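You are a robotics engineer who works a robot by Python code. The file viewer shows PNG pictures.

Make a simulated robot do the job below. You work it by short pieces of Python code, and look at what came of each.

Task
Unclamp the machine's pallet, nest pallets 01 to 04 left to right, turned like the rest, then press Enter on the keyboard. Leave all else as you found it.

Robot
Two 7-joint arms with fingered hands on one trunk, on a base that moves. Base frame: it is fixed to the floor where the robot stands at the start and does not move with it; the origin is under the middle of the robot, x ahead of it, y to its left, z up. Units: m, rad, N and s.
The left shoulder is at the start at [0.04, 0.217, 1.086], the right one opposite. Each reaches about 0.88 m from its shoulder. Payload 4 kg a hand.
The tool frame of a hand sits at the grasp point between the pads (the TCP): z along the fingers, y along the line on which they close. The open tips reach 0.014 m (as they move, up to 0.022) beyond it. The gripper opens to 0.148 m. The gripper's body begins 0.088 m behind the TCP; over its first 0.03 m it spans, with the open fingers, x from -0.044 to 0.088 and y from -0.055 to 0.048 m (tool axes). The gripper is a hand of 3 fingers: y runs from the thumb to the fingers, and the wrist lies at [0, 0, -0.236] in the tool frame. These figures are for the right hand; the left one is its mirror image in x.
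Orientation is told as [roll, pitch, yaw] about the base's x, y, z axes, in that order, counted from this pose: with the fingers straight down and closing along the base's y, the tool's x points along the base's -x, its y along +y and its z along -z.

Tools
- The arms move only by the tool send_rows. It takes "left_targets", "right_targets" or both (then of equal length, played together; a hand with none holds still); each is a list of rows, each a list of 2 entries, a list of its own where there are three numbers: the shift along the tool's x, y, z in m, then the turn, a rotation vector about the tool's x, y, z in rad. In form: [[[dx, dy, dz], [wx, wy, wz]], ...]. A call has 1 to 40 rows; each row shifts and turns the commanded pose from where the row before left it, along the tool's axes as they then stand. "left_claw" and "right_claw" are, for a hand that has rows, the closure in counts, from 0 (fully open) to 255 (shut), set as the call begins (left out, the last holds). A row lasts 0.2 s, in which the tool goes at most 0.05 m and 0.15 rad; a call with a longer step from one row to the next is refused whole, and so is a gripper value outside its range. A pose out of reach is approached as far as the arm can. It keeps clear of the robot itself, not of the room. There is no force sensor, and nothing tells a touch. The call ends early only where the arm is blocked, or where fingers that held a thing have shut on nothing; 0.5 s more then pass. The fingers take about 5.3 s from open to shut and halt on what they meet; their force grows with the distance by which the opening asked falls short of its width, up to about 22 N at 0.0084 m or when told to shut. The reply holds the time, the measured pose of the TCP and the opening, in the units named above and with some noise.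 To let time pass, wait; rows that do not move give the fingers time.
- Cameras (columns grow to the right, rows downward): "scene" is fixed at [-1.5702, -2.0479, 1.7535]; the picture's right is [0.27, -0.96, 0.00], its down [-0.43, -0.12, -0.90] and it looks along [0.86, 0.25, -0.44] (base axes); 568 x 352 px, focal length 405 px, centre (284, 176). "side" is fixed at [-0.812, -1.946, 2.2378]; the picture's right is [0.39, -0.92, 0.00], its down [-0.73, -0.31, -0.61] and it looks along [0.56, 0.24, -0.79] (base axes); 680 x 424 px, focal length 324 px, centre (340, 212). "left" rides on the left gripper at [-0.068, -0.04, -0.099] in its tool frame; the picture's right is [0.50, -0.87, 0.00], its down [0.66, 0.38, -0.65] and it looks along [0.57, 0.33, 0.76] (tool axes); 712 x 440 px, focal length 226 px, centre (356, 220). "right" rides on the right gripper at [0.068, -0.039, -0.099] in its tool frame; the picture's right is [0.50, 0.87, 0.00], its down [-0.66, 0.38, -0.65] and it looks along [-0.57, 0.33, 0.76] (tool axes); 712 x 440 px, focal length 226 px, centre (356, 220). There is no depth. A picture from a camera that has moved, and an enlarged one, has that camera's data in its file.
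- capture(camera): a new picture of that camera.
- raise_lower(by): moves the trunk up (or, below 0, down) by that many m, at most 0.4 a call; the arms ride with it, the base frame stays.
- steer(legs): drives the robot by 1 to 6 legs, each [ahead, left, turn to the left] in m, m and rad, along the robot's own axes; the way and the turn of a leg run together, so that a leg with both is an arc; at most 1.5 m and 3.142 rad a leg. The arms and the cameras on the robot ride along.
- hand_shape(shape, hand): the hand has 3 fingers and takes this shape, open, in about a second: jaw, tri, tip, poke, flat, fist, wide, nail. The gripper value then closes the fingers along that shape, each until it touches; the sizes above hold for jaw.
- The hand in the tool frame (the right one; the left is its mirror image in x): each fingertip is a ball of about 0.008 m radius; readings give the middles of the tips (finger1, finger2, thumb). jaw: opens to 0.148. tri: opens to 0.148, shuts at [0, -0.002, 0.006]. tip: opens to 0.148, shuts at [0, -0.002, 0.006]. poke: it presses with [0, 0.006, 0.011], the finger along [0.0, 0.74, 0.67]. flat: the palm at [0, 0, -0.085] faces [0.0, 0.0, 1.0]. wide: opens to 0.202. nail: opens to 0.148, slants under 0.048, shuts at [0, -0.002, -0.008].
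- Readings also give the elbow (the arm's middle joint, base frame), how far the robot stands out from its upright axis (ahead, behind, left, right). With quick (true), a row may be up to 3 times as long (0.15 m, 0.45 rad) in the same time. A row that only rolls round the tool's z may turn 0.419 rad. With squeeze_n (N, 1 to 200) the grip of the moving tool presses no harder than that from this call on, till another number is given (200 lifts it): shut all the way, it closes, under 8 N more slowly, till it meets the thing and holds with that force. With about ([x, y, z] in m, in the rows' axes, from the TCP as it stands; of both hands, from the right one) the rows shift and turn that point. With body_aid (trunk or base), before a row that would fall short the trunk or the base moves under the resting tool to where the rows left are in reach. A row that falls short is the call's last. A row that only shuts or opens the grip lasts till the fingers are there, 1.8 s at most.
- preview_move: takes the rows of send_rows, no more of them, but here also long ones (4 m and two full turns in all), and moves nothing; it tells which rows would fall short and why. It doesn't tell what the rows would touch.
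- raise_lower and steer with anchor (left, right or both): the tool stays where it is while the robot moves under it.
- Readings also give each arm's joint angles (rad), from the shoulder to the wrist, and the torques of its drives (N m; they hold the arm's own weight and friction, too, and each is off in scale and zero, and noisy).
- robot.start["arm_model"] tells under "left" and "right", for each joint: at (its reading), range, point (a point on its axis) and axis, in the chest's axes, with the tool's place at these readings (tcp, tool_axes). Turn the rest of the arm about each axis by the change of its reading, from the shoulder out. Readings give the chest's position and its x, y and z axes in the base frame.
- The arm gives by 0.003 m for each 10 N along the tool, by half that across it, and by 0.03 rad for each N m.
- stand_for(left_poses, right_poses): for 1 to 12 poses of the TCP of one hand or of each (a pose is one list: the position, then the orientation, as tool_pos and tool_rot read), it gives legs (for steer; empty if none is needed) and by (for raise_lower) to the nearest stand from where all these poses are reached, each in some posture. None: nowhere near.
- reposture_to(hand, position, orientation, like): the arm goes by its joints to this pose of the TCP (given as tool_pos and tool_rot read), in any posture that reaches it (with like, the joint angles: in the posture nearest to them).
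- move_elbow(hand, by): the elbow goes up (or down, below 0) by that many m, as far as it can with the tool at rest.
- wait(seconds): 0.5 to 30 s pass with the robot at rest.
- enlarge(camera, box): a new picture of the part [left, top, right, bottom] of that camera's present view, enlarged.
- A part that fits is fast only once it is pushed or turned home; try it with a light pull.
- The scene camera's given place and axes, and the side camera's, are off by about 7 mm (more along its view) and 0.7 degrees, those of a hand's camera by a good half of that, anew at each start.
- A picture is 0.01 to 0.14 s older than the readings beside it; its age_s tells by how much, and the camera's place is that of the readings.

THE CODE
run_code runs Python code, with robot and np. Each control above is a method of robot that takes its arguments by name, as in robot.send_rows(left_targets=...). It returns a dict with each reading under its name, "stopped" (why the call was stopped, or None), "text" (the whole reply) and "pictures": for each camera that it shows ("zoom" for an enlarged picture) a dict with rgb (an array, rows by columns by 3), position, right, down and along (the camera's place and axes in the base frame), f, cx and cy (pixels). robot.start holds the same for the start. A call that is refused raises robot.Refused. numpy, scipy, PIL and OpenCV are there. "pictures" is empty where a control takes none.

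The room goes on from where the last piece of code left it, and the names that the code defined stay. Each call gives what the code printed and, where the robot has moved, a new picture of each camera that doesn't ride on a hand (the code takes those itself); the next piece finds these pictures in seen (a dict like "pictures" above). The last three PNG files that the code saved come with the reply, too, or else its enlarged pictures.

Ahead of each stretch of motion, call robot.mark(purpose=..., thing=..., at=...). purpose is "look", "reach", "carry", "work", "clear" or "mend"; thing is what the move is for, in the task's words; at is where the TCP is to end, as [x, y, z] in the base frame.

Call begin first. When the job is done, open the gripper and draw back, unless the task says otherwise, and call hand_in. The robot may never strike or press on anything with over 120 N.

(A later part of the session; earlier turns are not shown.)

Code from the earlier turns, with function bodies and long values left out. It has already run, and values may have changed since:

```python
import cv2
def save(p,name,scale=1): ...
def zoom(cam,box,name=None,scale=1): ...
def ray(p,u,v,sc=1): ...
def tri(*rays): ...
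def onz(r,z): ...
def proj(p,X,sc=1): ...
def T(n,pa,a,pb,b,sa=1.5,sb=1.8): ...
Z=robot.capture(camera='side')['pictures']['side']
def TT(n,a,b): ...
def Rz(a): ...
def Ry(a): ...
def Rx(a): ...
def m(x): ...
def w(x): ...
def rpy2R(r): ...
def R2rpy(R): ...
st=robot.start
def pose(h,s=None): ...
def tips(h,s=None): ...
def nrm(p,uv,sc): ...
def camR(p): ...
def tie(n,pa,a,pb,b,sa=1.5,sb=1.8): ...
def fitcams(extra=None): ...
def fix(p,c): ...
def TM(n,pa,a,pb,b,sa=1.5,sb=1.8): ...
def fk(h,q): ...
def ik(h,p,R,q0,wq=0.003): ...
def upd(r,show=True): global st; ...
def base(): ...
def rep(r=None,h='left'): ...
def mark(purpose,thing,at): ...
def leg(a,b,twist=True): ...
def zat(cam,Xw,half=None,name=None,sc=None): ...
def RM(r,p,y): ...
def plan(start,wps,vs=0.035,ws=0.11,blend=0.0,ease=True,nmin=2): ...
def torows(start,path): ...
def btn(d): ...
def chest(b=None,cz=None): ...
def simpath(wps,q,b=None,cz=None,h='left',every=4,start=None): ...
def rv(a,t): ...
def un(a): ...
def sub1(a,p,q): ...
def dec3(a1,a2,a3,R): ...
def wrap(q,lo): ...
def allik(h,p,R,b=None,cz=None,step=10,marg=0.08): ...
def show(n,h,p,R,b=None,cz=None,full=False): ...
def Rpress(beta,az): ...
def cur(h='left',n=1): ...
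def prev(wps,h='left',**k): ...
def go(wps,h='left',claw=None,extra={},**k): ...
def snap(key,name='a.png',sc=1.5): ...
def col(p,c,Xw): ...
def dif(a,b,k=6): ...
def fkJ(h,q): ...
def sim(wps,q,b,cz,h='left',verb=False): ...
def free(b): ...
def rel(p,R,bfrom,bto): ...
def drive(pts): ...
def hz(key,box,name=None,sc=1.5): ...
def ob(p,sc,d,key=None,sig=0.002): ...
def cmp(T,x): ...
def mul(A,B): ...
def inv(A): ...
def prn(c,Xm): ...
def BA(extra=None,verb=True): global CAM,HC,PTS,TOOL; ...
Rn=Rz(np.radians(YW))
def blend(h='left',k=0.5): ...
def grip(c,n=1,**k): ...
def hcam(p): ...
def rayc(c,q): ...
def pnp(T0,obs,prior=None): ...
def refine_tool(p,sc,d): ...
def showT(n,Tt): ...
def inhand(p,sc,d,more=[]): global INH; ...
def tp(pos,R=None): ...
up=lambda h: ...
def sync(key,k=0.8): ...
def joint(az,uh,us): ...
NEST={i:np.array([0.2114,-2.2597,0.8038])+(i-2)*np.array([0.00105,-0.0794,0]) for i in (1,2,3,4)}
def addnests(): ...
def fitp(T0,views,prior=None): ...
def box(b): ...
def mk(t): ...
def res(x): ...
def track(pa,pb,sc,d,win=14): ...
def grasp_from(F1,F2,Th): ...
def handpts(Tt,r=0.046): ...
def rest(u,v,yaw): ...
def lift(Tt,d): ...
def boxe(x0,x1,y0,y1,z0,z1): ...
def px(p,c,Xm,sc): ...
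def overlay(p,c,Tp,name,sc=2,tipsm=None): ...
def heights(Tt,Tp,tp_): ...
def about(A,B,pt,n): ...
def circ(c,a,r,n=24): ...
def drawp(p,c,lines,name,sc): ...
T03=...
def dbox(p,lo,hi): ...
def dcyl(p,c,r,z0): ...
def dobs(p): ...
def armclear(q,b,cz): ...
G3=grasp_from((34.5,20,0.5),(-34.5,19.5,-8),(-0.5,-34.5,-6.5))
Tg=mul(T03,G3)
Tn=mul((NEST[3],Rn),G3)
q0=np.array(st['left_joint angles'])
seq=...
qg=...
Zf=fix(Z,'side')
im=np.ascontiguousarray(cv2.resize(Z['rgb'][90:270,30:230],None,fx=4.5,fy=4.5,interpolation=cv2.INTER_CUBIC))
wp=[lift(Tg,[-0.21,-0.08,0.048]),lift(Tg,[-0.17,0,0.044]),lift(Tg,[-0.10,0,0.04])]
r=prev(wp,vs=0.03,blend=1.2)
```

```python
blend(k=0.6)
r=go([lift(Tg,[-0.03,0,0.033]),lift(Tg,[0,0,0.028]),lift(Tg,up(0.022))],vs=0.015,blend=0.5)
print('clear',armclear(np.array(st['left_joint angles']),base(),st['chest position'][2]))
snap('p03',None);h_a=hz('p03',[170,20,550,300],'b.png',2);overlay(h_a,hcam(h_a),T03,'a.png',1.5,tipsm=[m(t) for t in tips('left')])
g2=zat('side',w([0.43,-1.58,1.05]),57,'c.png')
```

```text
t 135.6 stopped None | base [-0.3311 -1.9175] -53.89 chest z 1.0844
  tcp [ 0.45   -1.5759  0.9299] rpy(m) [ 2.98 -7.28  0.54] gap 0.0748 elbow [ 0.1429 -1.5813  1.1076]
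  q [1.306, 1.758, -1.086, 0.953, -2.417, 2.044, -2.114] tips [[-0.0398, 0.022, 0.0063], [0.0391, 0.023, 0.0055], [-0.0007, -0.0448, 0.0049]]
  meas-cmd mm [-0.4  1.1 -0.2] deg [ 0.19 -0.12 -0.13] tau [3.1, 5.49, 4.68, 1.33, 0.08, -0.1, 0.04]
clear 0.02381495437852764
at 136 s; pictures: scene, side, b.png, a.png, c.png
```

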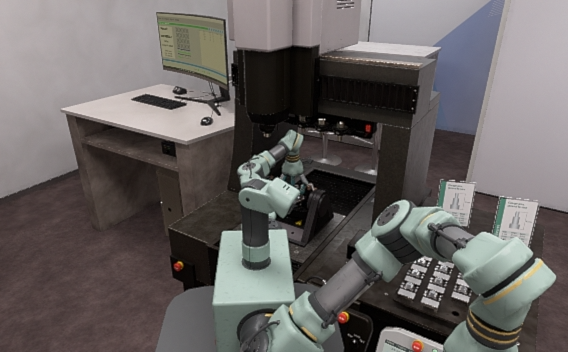

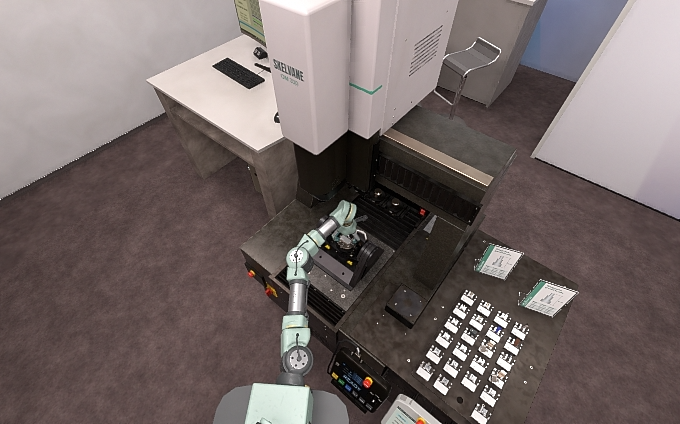

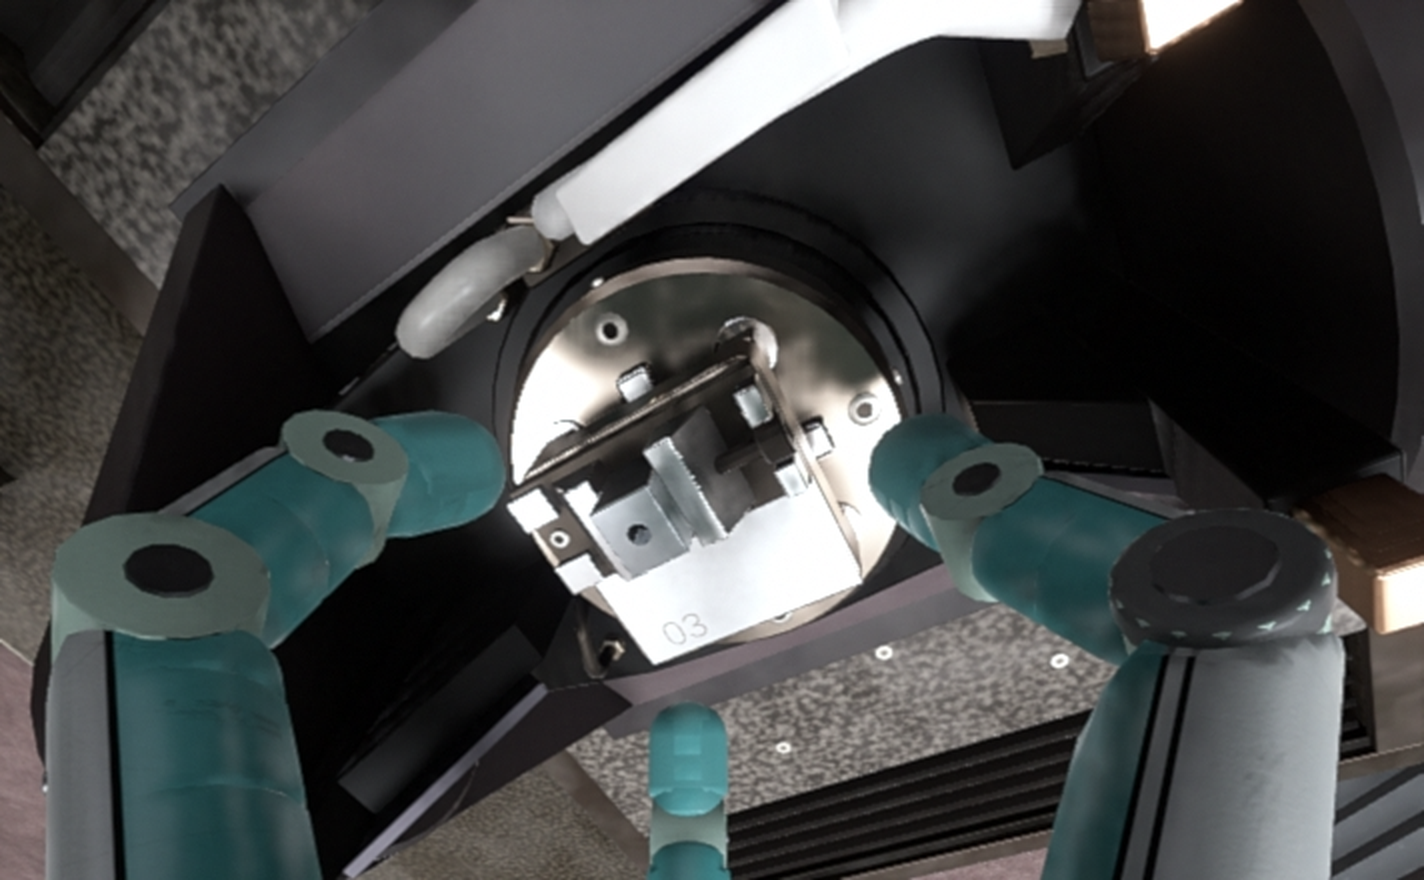

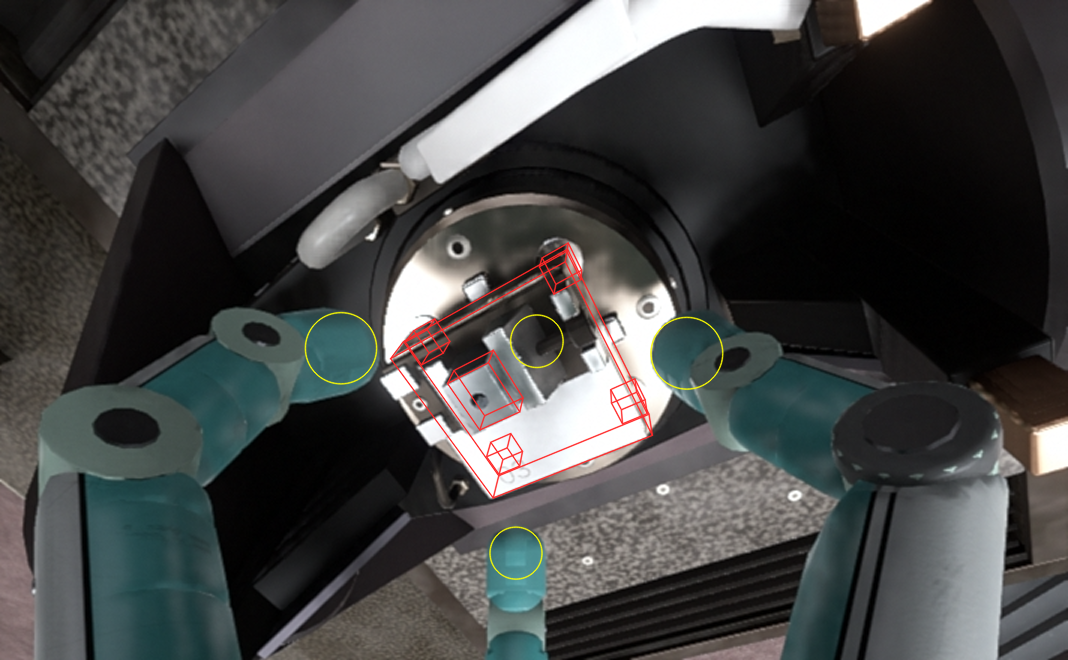

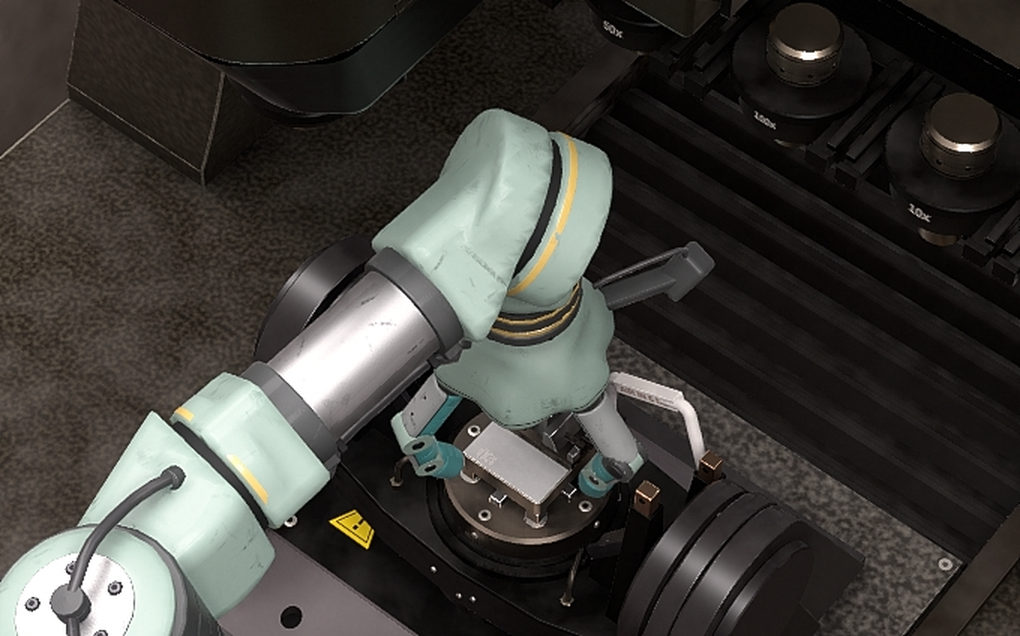

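```python
import inspect
print(base(), cur())
print(Tg)
```

```text
[-0.3311 -1.9175 -0.9405] (array([ 0.45  , -1.5759,  0.9299]), array([[-0.9919, -0.0161,  0.126 ],
       [-0.0094,  0.9985,  0.0532],
       [-0.1267,  0.0516, -0.9906]]))
(array([ 0.4504, -1.577 ,  0.9081]), array([[-0.9921, -0.0182,  0.1237],
       [-0.0121,  0.9987,  0.0502],
       [-0.1245,  0.0483, -0.991 ]]))
at 136 s; pictures: none, as the robot has not moved
```

```python
Tg=lift(Tg,[-0.0003,0.0004,0])
mark('reach','pallet 03',Tg[0])
go([Tg],vs=0.012)
grip(170,1,squeeze_n=14)
print(cur()[0], st['left_opening'] if 'left_opening' in st else [k for k in st.keys()])
snap('g03',None)
h_a=hz('g03',[230,110,490,320],'a.png',2)
```

```text
t 137.7 stopped None | base [-0.3311 -1.9175] -53.89 chest z 1.0844
  tcp [ 0.449  -1.5758  0.9076] rpy(m) [ 2.98 -7.33  0.6 ] gap 0.0748 elbow [ 0.1408 -1.5767  1.1048]
  q [1.342, 1.772, -1.208, 0.974, -2.311, 1.939, -2.042] tips [[-0.0398, 0.022, 0.0063], [0.0391, 0.023, 0.0055], [-0.0007, -0.0448, 0.0049]]
  meas-cmd mm [-1.1  0.8 -0.5] deg [ 0.19 -0.18 -0.07] tau [3.38, 4.95, 5.08, 1.06, 0.15, -0.05, 0.0]
t 139.2 stopped None | base [-0.3311 -1.9175] -53.89 chest z 1.0848
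  tcp [ 0.4492 -1.5762  0.9072] rpy(m) [ 3.09 -7.1   0.49] gap 0.0607 elbow [ 0.1408 -1.5767  1.1048]
  q [1.34, 1.772, -1.206, 0.976, -2.313, 1.941, -2.042] tips [[-0.0323, 0.0171, 0.0053], [0.0322, 0.0168, 0.005], [-0.0001, -0.0348, 0.0034]]
  radii [0.0365 0.0363 0.0348] tau [2.65, 4.18, 5.7, 1.33, 0.08, 0.11, -0.09]
[ 0.4492 -1.5762  0.9072] ['stopped', 'text', 't', 'left_tool_pos', 'left_tool_rot', 'left_finger_gap', 'left_shape', 'left_fingertips', 'left_joint angles', 'left_joint torques', 'left_elbow', 'right_tool_pos', 'right_tool_rot', 'right_finger_gap', 'right_shape', 'right_fingertips', 'right_joint angles', 'right_joint torques', 'right_elbow', "left joints allow a turn about the tool's z of", 'trunk travel left (down, up)', 'robot x, y, heading', 'stands out', 'chest position', 'chest axes', 'pictures']
at 139 s; pictures: scene, side, a.png
```

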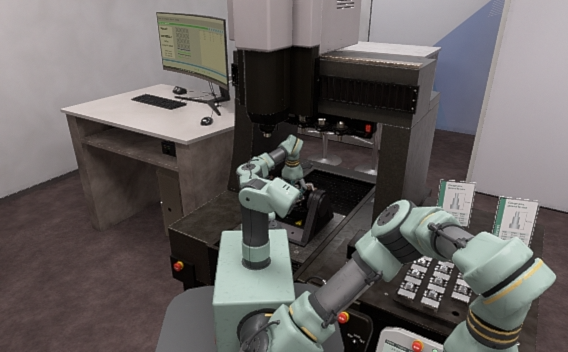

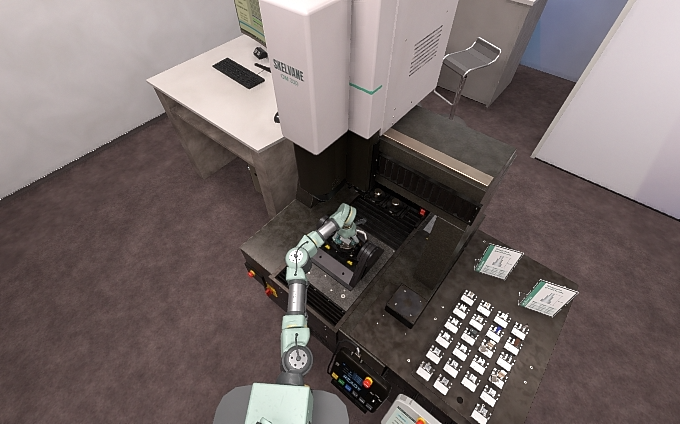

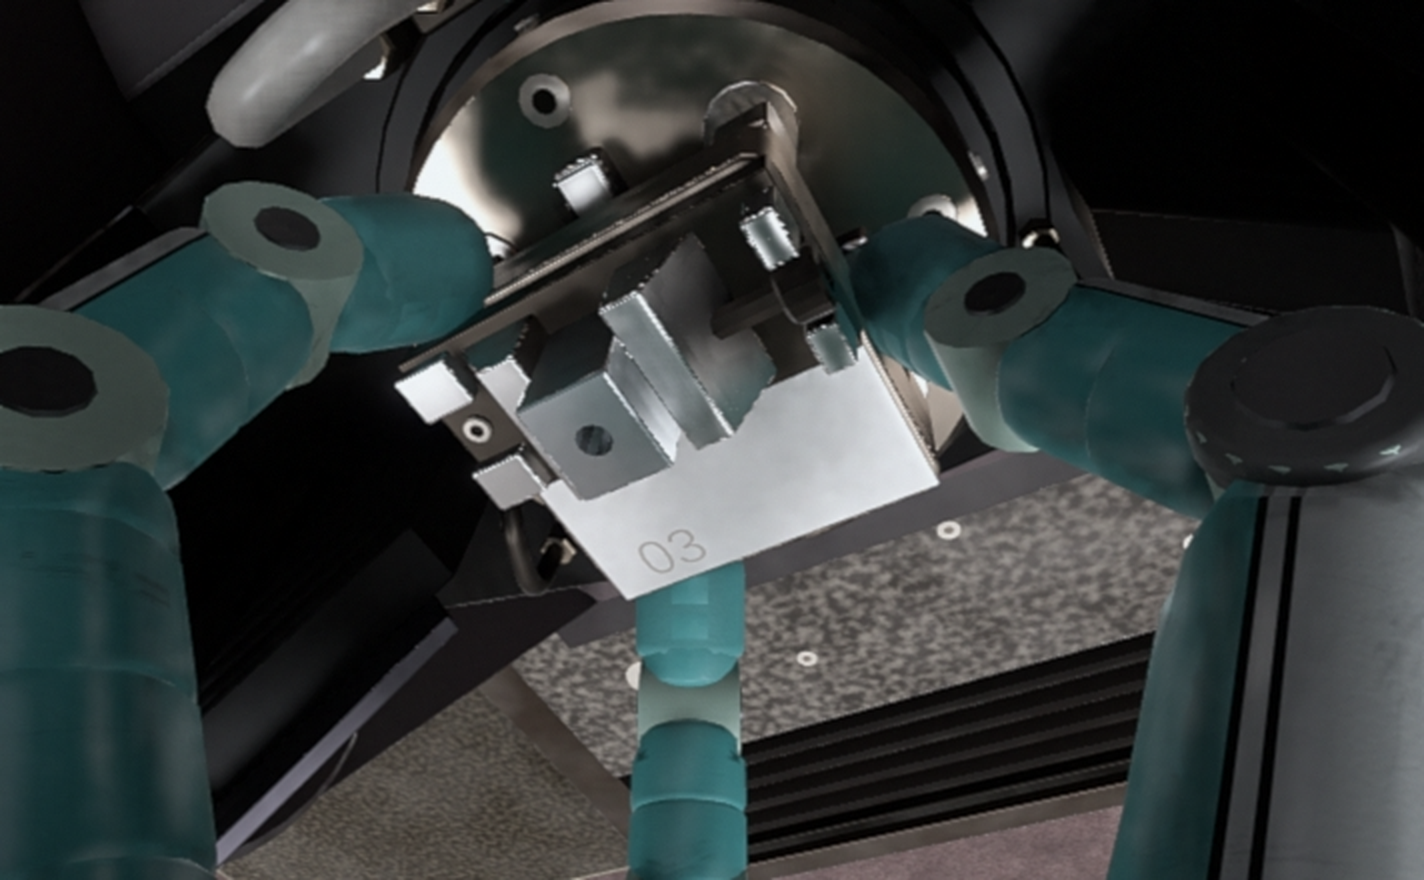

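```python
INH=inv(G3)
Tp=inhand(h_a,2,dict(top=(594,440),scr=(477,430),FL=(628,600),FR=(937,481),lb=(433,391),lf=(508,480),rb=(769,238),rf=(831,345)))
mark('carry','pallet 03',tp(NEST[3])[0])
go([lift(Tg,up(0.006))],vs=0.003)
snap('g03b',None)
h_b=hz('g03b',[230,110,490,320],'a.png',2)
```

```text
pnp rms 0.58 max 1.25 sd mm [0.3 0.2 0.4] deg [0.4 0.5 0.2]
pallet [ 0.4504 -1.5774  0.9083] [ 0.29 -0.93  1.77]
in hand [-0.0013 -0.0012 -0.001 ] [177.34  -6.23 179.05]
tips in pallet frame mm [[31.8, 17.9, -2.0], [-32.3, 18.9, -8.7], [-1.3, -33.4, -6.1]]
t 140.6 stopped None | base [-0.3311 -1.9175] -53.89 chest z 1.0866
  tcp [ 0.4497 -1.5774  0.913 ] rpy(m) [ 3.09 -7.1   0.49] gap 0.0605 elbow [ 0.1402 -1.5803  1.1032]
  q [1.403, 1.763, -1.215, 0.972, -2.382, 1.993, -2.073] tips [[-0.0334, 0.0192, 0.0044], [0.0322, 0.0168, 0.005], [-0.0004, -0.0344, 0.0038]]
  meas-cmd mm [-0.4 -0.8 -1.1] deg [ 0.3   0.05 -0.17] tau [2.48, 3.23, 5.95, 1.39, -0.12, 0.0, -0.07]
at 141 s; pictures: scene, side, a.png
```

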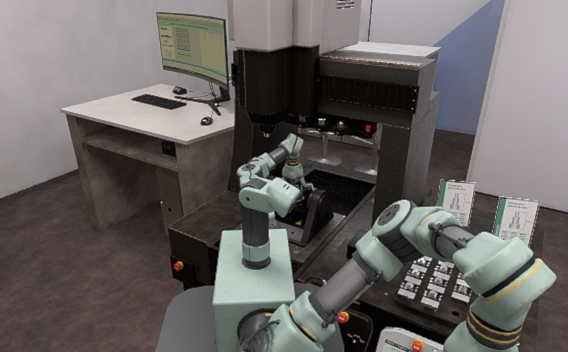

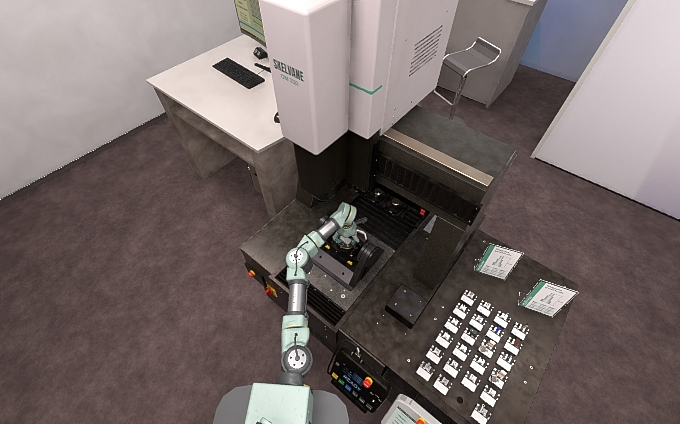

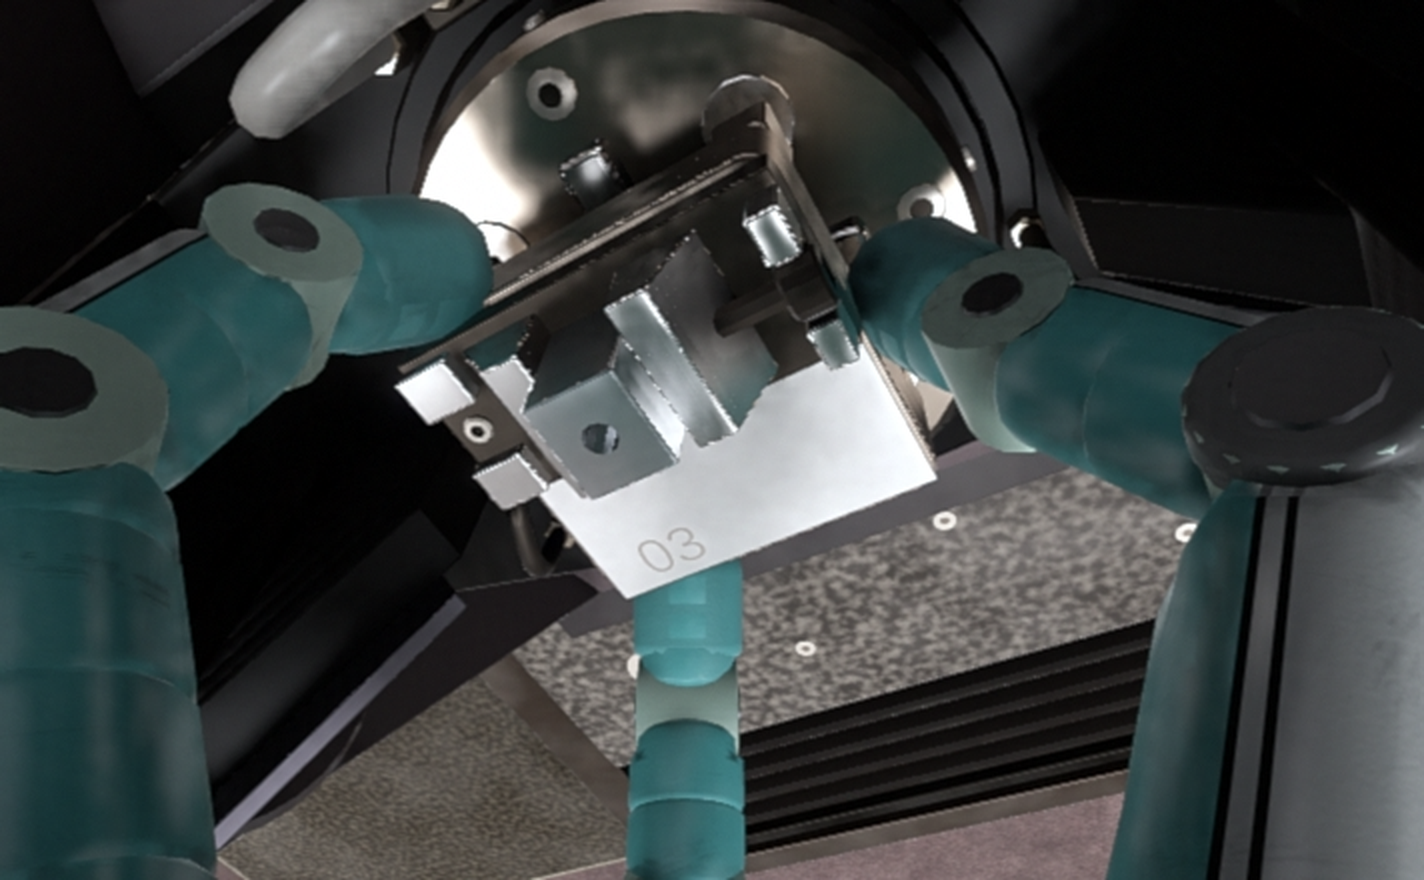

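```python
r=prev([lift(Tg,up(0.041)),lift(Tg,[-0.17,0,.045]),lift(Tg,[-0.21,-0.08,.048])])
go([lift(Tg,[0,0.0005,0.041])],vs=0.008)
print(armclear(st['left_joint angles'],base(),st['chest position'][2]))
snap('g03c',None)
h_c=hz('g03c',[230,110,490,320],'a.png',2)
g1=zat('scene',w(T03[0]+up(0.03)),22,'b.png')
g2=zat('side',w(T03[0]+up(0.03)),30,'c.png')
```

```text
11 every row is in reach
left fingertips at the last pose, as now bent (base frame): [[-0.199, -1.649, 0.955], [-0.261, -1.633, 0.947], [-0.244, -1.691, 0.95]]
t 143.2 stopped None | base [-0.3311 -1.9175] -53.89 chest z 1.0866
  tcp [ 0.449  -1.5765  0.9484] rpy(m) [ 2.92 -7.1   0.66] gap 0.0593 elbow [ 0.1478 -1.5824  1.1114]
  q [1.295, 1.742, -0.983, 0.935, -2.538, 2.149, -2.19] tips [[-0.0334, 0.0192, 0.0044], [0.0318, 0.0178, 0.0046], [-0.0004, -0.0344, 0.0038]]
  meas-cmd mm [-1.1 -0.4 -0.7] deg [ 0.13  0.05 -0.02] tau [3.96, 6.43, 5.73, 1.67, -0.03, -0.11, -0.04]
0.01685172727136544
at 143 s; pictures: scene, side, a.png, b.png, c.png
```

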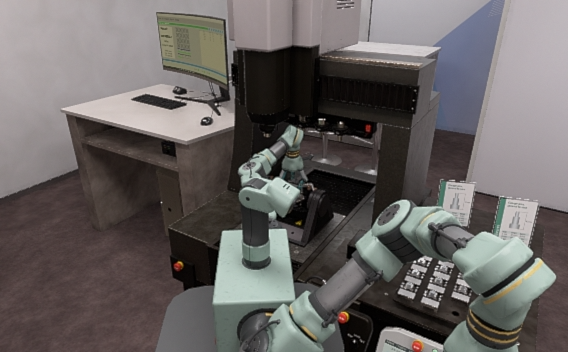

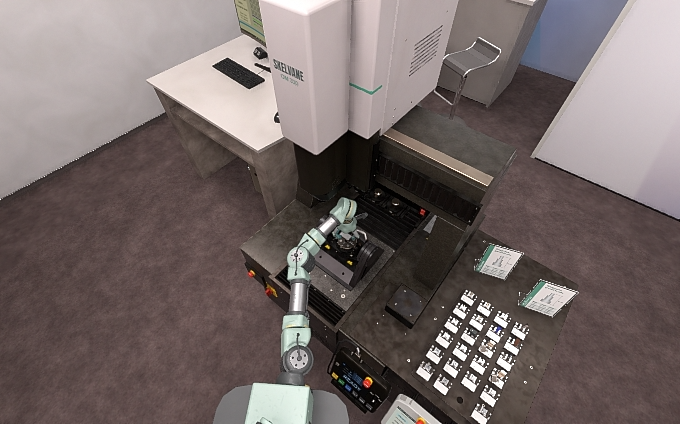

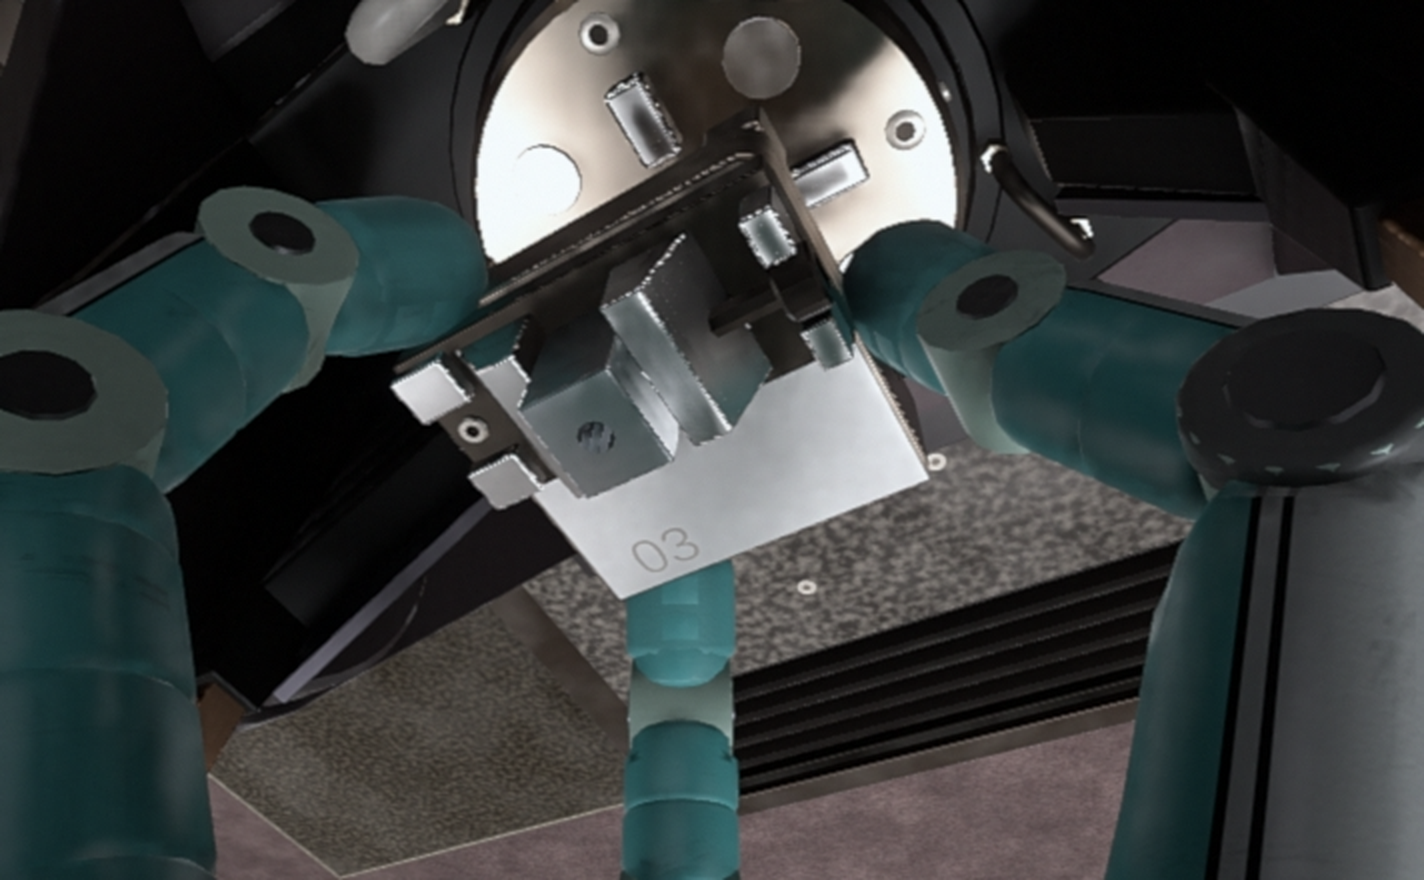

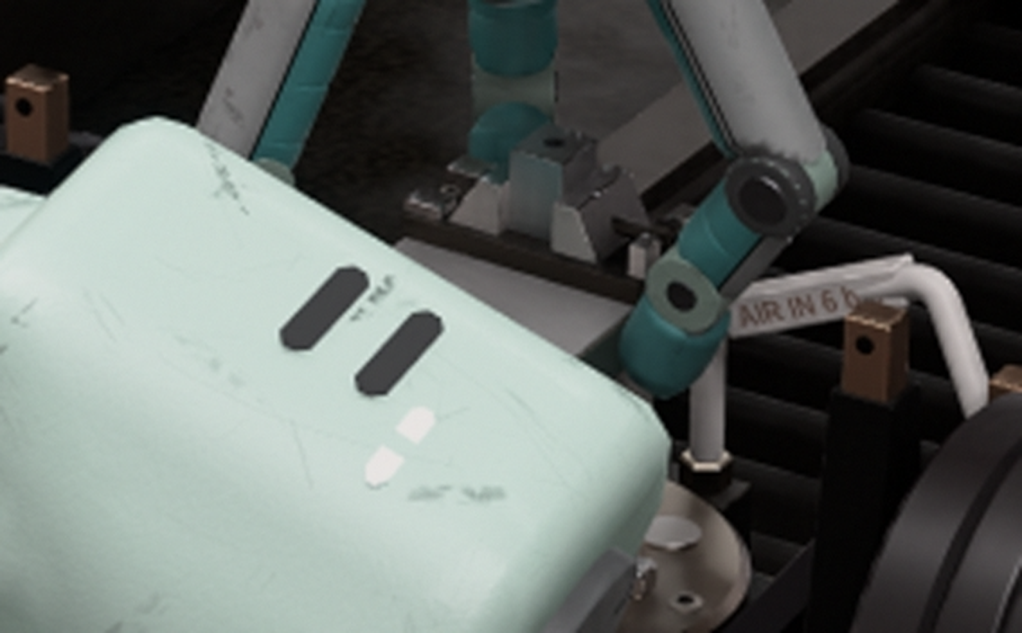

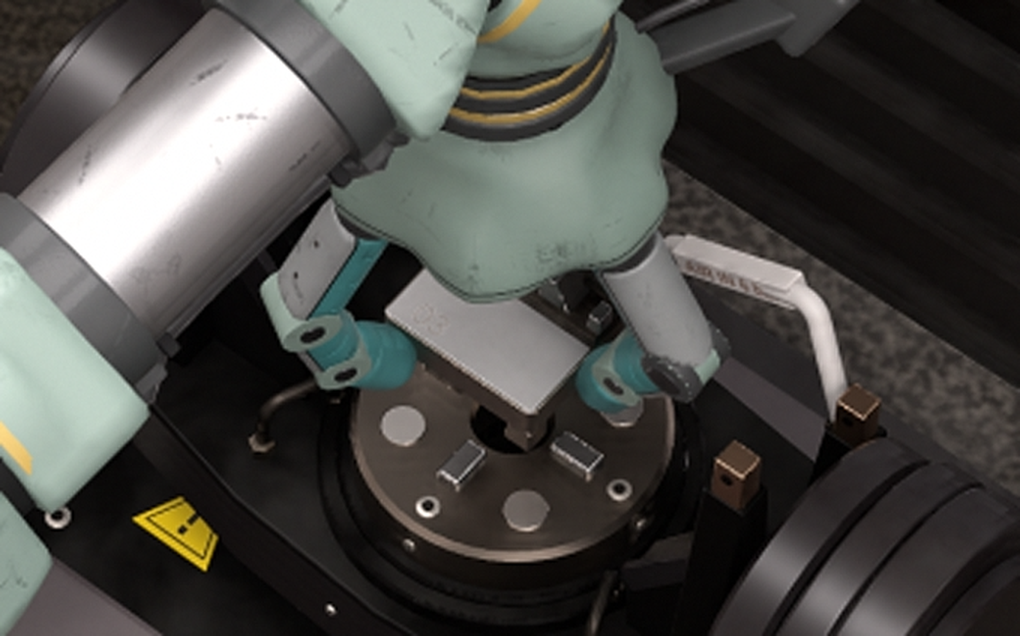

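```python
Tp=inhand(h_c,2,dict(top=(596,437),scr=(473,430),FL=(623,599),FR=(929,478),lb=(428,392),lf=(503,481),rb=(767,235),rf=(826,342)))
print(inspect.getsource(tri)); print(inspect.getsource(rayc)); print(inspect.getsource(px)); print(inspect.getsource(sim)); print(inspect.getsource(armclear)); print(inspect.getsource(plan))
stud=Tp[0]+Tp[1]@np.array([0,0,-0.049])
print('stud',stud,px(g2,CAM['side'],stud,1.5))
print(tri([rayc(h_c,hcam(h_c),(832,174),2),rayc(g2,CAM['side'],(577,451),1.5)]))
print(tri([rayc(h_c,hcam(h_c),(762,57),2),rayc(g1,CAM['scene'],(668,530),1.8)]))
```

```text
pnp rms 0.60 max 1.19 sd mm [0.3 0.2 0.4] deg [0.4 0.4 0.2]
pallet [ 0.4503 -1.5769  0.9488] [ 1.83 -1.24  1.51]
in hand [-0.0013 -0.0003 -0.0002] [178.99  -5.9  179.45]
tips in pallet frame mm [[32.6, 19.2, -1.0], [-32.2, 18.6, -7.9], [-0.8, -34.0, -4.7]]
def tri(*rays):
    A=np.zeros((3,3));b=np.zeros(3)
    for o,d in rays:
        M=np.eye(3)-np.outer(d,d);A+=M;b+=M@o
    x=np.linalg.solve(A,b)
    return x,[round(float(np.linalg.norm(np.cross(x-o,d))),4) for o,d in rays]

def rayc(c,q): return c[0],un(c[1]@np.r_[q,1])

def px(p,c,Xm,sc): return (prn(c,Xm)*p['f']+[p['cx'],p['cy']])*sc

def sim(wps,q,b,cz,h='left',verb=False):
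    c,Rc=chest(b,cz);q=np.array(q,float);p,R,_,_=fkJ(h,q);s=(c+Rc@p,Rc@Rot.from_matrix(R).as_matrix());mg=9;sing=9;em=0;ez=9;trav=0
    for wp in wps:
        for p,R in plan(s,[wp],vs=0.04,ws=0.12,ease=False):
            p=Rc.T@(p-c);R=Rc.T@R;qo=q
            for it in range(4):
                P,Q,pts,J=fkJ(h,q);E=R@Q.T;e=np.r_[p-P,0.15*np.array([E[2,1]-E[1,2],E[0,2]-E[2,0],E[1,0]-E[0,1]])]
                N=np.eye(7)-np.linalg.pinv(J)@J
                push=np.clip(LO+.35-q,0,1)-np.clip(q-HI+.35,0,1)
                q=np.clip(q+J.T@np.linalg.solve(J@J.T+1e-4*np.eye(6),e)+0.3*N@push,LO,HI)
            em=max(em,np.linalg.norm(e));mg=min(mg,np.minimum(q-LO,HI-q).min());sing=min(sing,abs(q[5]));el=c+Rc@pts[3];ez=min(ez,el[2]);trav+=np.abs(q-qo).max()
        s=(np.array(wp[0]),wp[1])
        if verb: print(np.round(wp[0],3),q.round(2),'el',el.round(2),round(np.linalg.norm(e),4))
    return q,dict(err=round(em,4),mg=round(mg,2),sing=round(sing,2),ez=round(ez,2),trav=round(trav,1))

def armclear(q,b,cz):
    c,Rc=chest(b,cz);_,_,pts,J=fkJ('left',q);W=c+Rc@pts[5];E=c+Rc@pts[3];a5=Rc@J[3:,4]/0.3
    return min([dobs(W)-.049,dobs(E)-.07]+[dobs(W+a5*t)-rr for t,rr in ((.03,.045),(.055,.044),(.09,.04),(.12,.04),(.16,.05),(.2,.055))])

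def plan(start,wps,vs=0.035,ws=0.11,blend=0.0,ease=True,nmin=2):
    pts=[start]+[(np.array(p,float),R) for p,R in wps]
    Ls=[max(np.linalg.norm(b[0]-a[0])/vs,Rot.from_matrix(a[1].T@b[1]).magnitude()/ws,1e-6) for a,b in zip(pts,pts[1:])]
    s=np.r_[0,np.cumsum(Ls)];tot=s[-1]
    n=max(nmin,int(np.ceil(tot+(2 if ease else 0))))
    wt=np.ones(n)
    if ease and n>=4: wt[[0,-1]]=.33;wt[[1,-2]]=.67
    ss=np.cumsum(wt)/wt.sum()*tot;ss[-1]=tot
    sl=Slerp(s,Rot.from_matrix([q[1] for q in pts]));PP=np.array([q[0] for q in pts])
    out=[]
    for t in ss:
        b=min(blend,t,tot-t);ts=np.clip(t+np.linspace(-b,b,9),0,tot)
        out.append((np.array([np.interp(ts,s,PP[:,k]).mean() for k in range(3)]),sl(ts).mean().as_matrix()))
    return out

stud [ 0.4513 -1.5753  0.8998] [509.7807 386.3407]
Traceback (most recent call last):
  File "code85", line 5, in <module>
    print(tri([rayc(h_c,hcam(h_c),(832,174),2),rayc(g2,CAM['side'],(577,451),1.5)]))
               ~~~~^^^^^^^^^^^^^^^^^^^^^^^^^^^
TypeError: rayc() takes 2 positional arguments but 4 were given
at 143 s; pictures: none, as the robot has not moved
```

```python
def RY(p,c,uv,sc): return rayc(c,nrm(p,uv,sc))
print(tri(RY(h_c,hcam(h_c),(832,174),2),RY(g2,CAM['side'],(577,451),1.5)))
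print(tri(RY(h_c,hcam(h_c),(762,57),2),RY(g1,CAM['scene'],(668,530),1.8)))
print(tri(RY(h_c,hcam(h_c),(905,130),2),RY(g2,CAM['side'],(619,490),1.5),RY(g1,CAM['scene'],(686,601),1.8)))
W=[lift(Tg,[-0.05,0.0005,.043]),lift(Tg,[-0.17,0,.045]),lift(Tg,[-0.21,-0.08,.048]),tp(NEST[3]+[0,0.03,0.11]),tp(NEST[3]+up(0.09)),tp(NEST[3]+up(0.06))]
r=prev(W,blend=0.6)
print(sim(W,st['left_joint angles'],base(),st['chest position'][2],verb=True))
g3=zat('side',w(NEST[3]),45,'c.png')
g4=zat('scene',w(NEST[3]),45,'b.png')
print({k:np.round(v,4).tolist() for k,v in PTS.items() if k.startswith('N3') or k.startswith('wash')})
```

```text
(array([ 0.4519, -1.6007,  0.8897]), [0.0007, 0.0007])
(array([ 0.4746, -1.5986,  0.8863]), [0.0, 0.0])
(array([ 0.452 , -1.6156,  0.8853]), [0.0003, 0.0005, 0.0004])
30 every row is in reach
left fingertips at the last pose, as now bent (base frame): [[-0.415, -2.297, 0.863], [-0.477, -2.279, 0.856], [-0.461, -2.338, 0.86]]
[ 0.4   -1.576  0.951] [ 1.38  1.9  -1.14  1.22 -2.41  2.13 -2.03] el [ 0.1  -1.54  1.12] 0.0
[ 0.28  -1.577  0.953] [ 1.51  2.21 -1.23  1.77 -2.35  2.19 -1.83] el [ 0.   -1.48  1.11] 0.0
[ 0.24  -1.657  0.956] [ 1.55  2.17 -1.2   2.06 -2.37  2.31 -1.58] el [ 0.02 -1.49  1.1 ] 0.0
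[ 0.211 -2.309  0.914] [ 1.6   0.39 -1.4   1.04 -2.52  2.2  -0.77] el [ 0.16 -2.04  1.1 ] 0.0
[ 0.211 -2.339  0.894] [ 1.58  0.28 -1.4   0.84 -2.52  2.12 -0.81] el [ 0.14 -2.07  1.1 ] 0.0
[ 0.211 -2.339  0.864] [ 1.52  0.28 -1.39  0.85 -2.52  2.07 -0.78] el [ 0.14 -2.07  1.08] 0.0
(array([ 1.5247,  0.281 , -1.3908,  0.8543, -2.5188,  2.0685, -0.7764]), {'err': np.float64(0.0), 'mg': np.float64(0.3), 'sing': np.float64(2.07), 'ez': np.float64(1.08), 'trav': np.float64(3.5)})
{'washer': [0.2171, -2.1079, 0.7511], 'washer2': [0.253, -2.418, 0.7845], 'washer1': [0.2498, -2.1797, 0.7845], 'N3oL': [0.2401, -2.3108, 0.7841], 'N3oR': [0.2408, -2.3668, 0.7841], 'N3mL': [0.2294, -2.3109, 0.7841], 'N3mR': [0.2301, -2.3669, 0.7841], 'N3iL': [0.2295, -2.3216, 0.7841], 'N3iR': [0.23, -2.3562, 0.7841], 'N3tL': [0.2402, -2.3215, 0.7841], 'N3tR': [0.2407, -2.3561, 0.7841], 'N3fL': [0.1841, -2.3114, 0.7841], 'N3fR': [0.1848, -2.3674, 0.7841], 'N3gL': [0.1948, -2.3113, 0.7841], 'N3gR': [0.1955, -2.3673, 0.7841], 'N3hL': [0.1949, -2.322, 0.7841], 'N3hR': [0.1954, -2.3566, 0.7841], 'N3kL': [0.1842, -2.3221, 0.7841], 'N3kR': [0.1847, -2.3567, 0.7841], 'N3c': [0.2124, -2.3391, 0.7841]}
at 143 s; pictures: scene, side, c.png, b.png
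```

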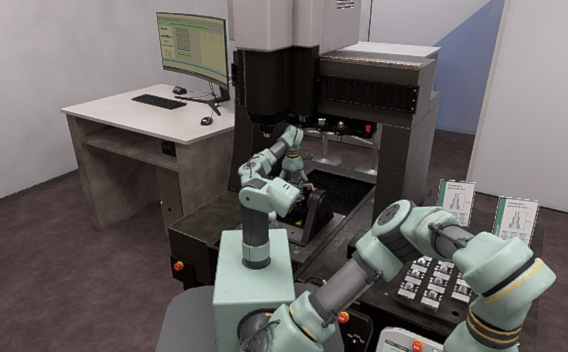

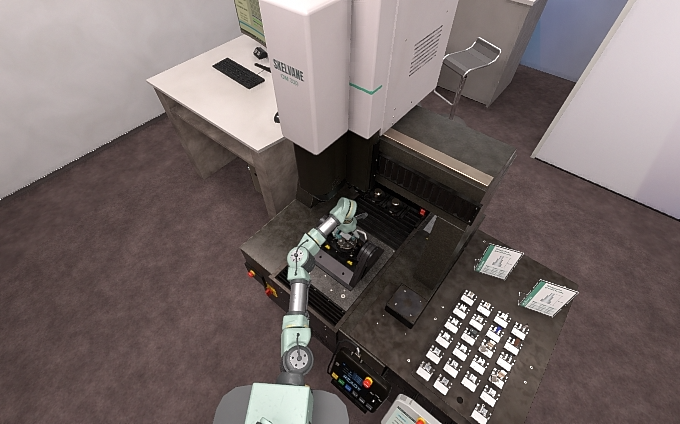

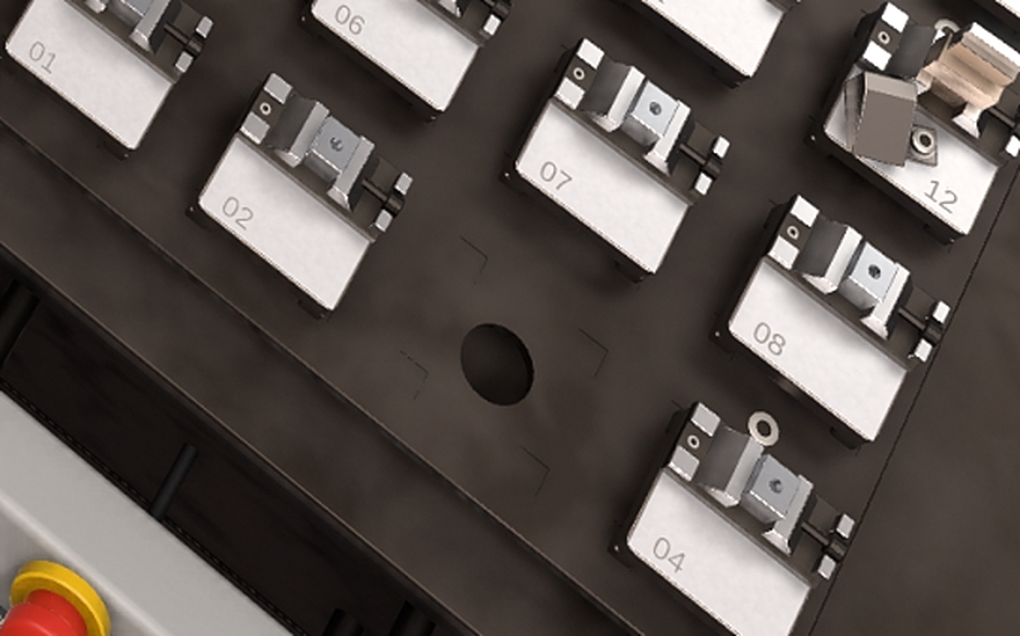

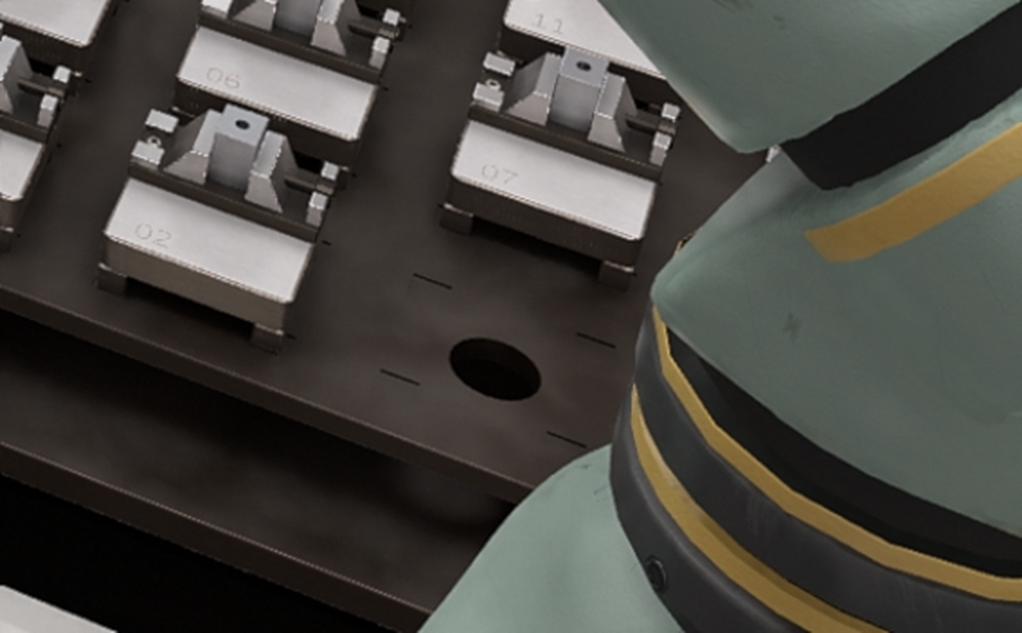

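```python
W=[lift(Tg,[-0.05,0.0005,.042]),lift(Tg,[-0.17,0,.045]),lift(Tg,[-0.215,-0.08,.048]),tp(NEST[3]+[0,0.16,0.135]),tp(NEST[3]+[0,0.025,0.11]),tp(NEST[3]+up(0.09)),tp(NEST[3]+up(0.040))]
mark('carry','pallet 03',tp(NEST[3])[0])
go(W,vs=0.032,blend=0.6)
snap('n3a',None)
h_a=hz('n3a',[230,110,490,320],'a.png',2)
g3=zat('side',w(NEST[3]),45,'c.png')
g4=zat('scene',w(NEST[3]+up(0.02)),45,'b.png')
```

```text
t 151.2 stopped None | base [-0.3311 -1.9175] -53.89 chest z 1.0858
  tcp [ 0.2127 -2.3402  0.8427] rpy(m) [ 1.03 -6.19  0.09] gap 0.0593 elbow [ 0.1463 -2.0641  1.0673]
  q [1.511, 0.307, -1.435, 0.911, -2.464, 2.009, -0.702] tips [[-0.0334, 0.0186, 0.0043], [0.032, 0.0195, 0.0054], [0.0011, -0.0331, 0.005]]
  meas-cmd mm [ 1.5 -1.4 -1.4] deg [-0.04 -0.3   0.04] tau [26.55, 0.43, 5.29, 1.95, -0.15, -0.08, -0.15]
at 151 s; pictures: scene, side, a.png, c.png, b.png
```

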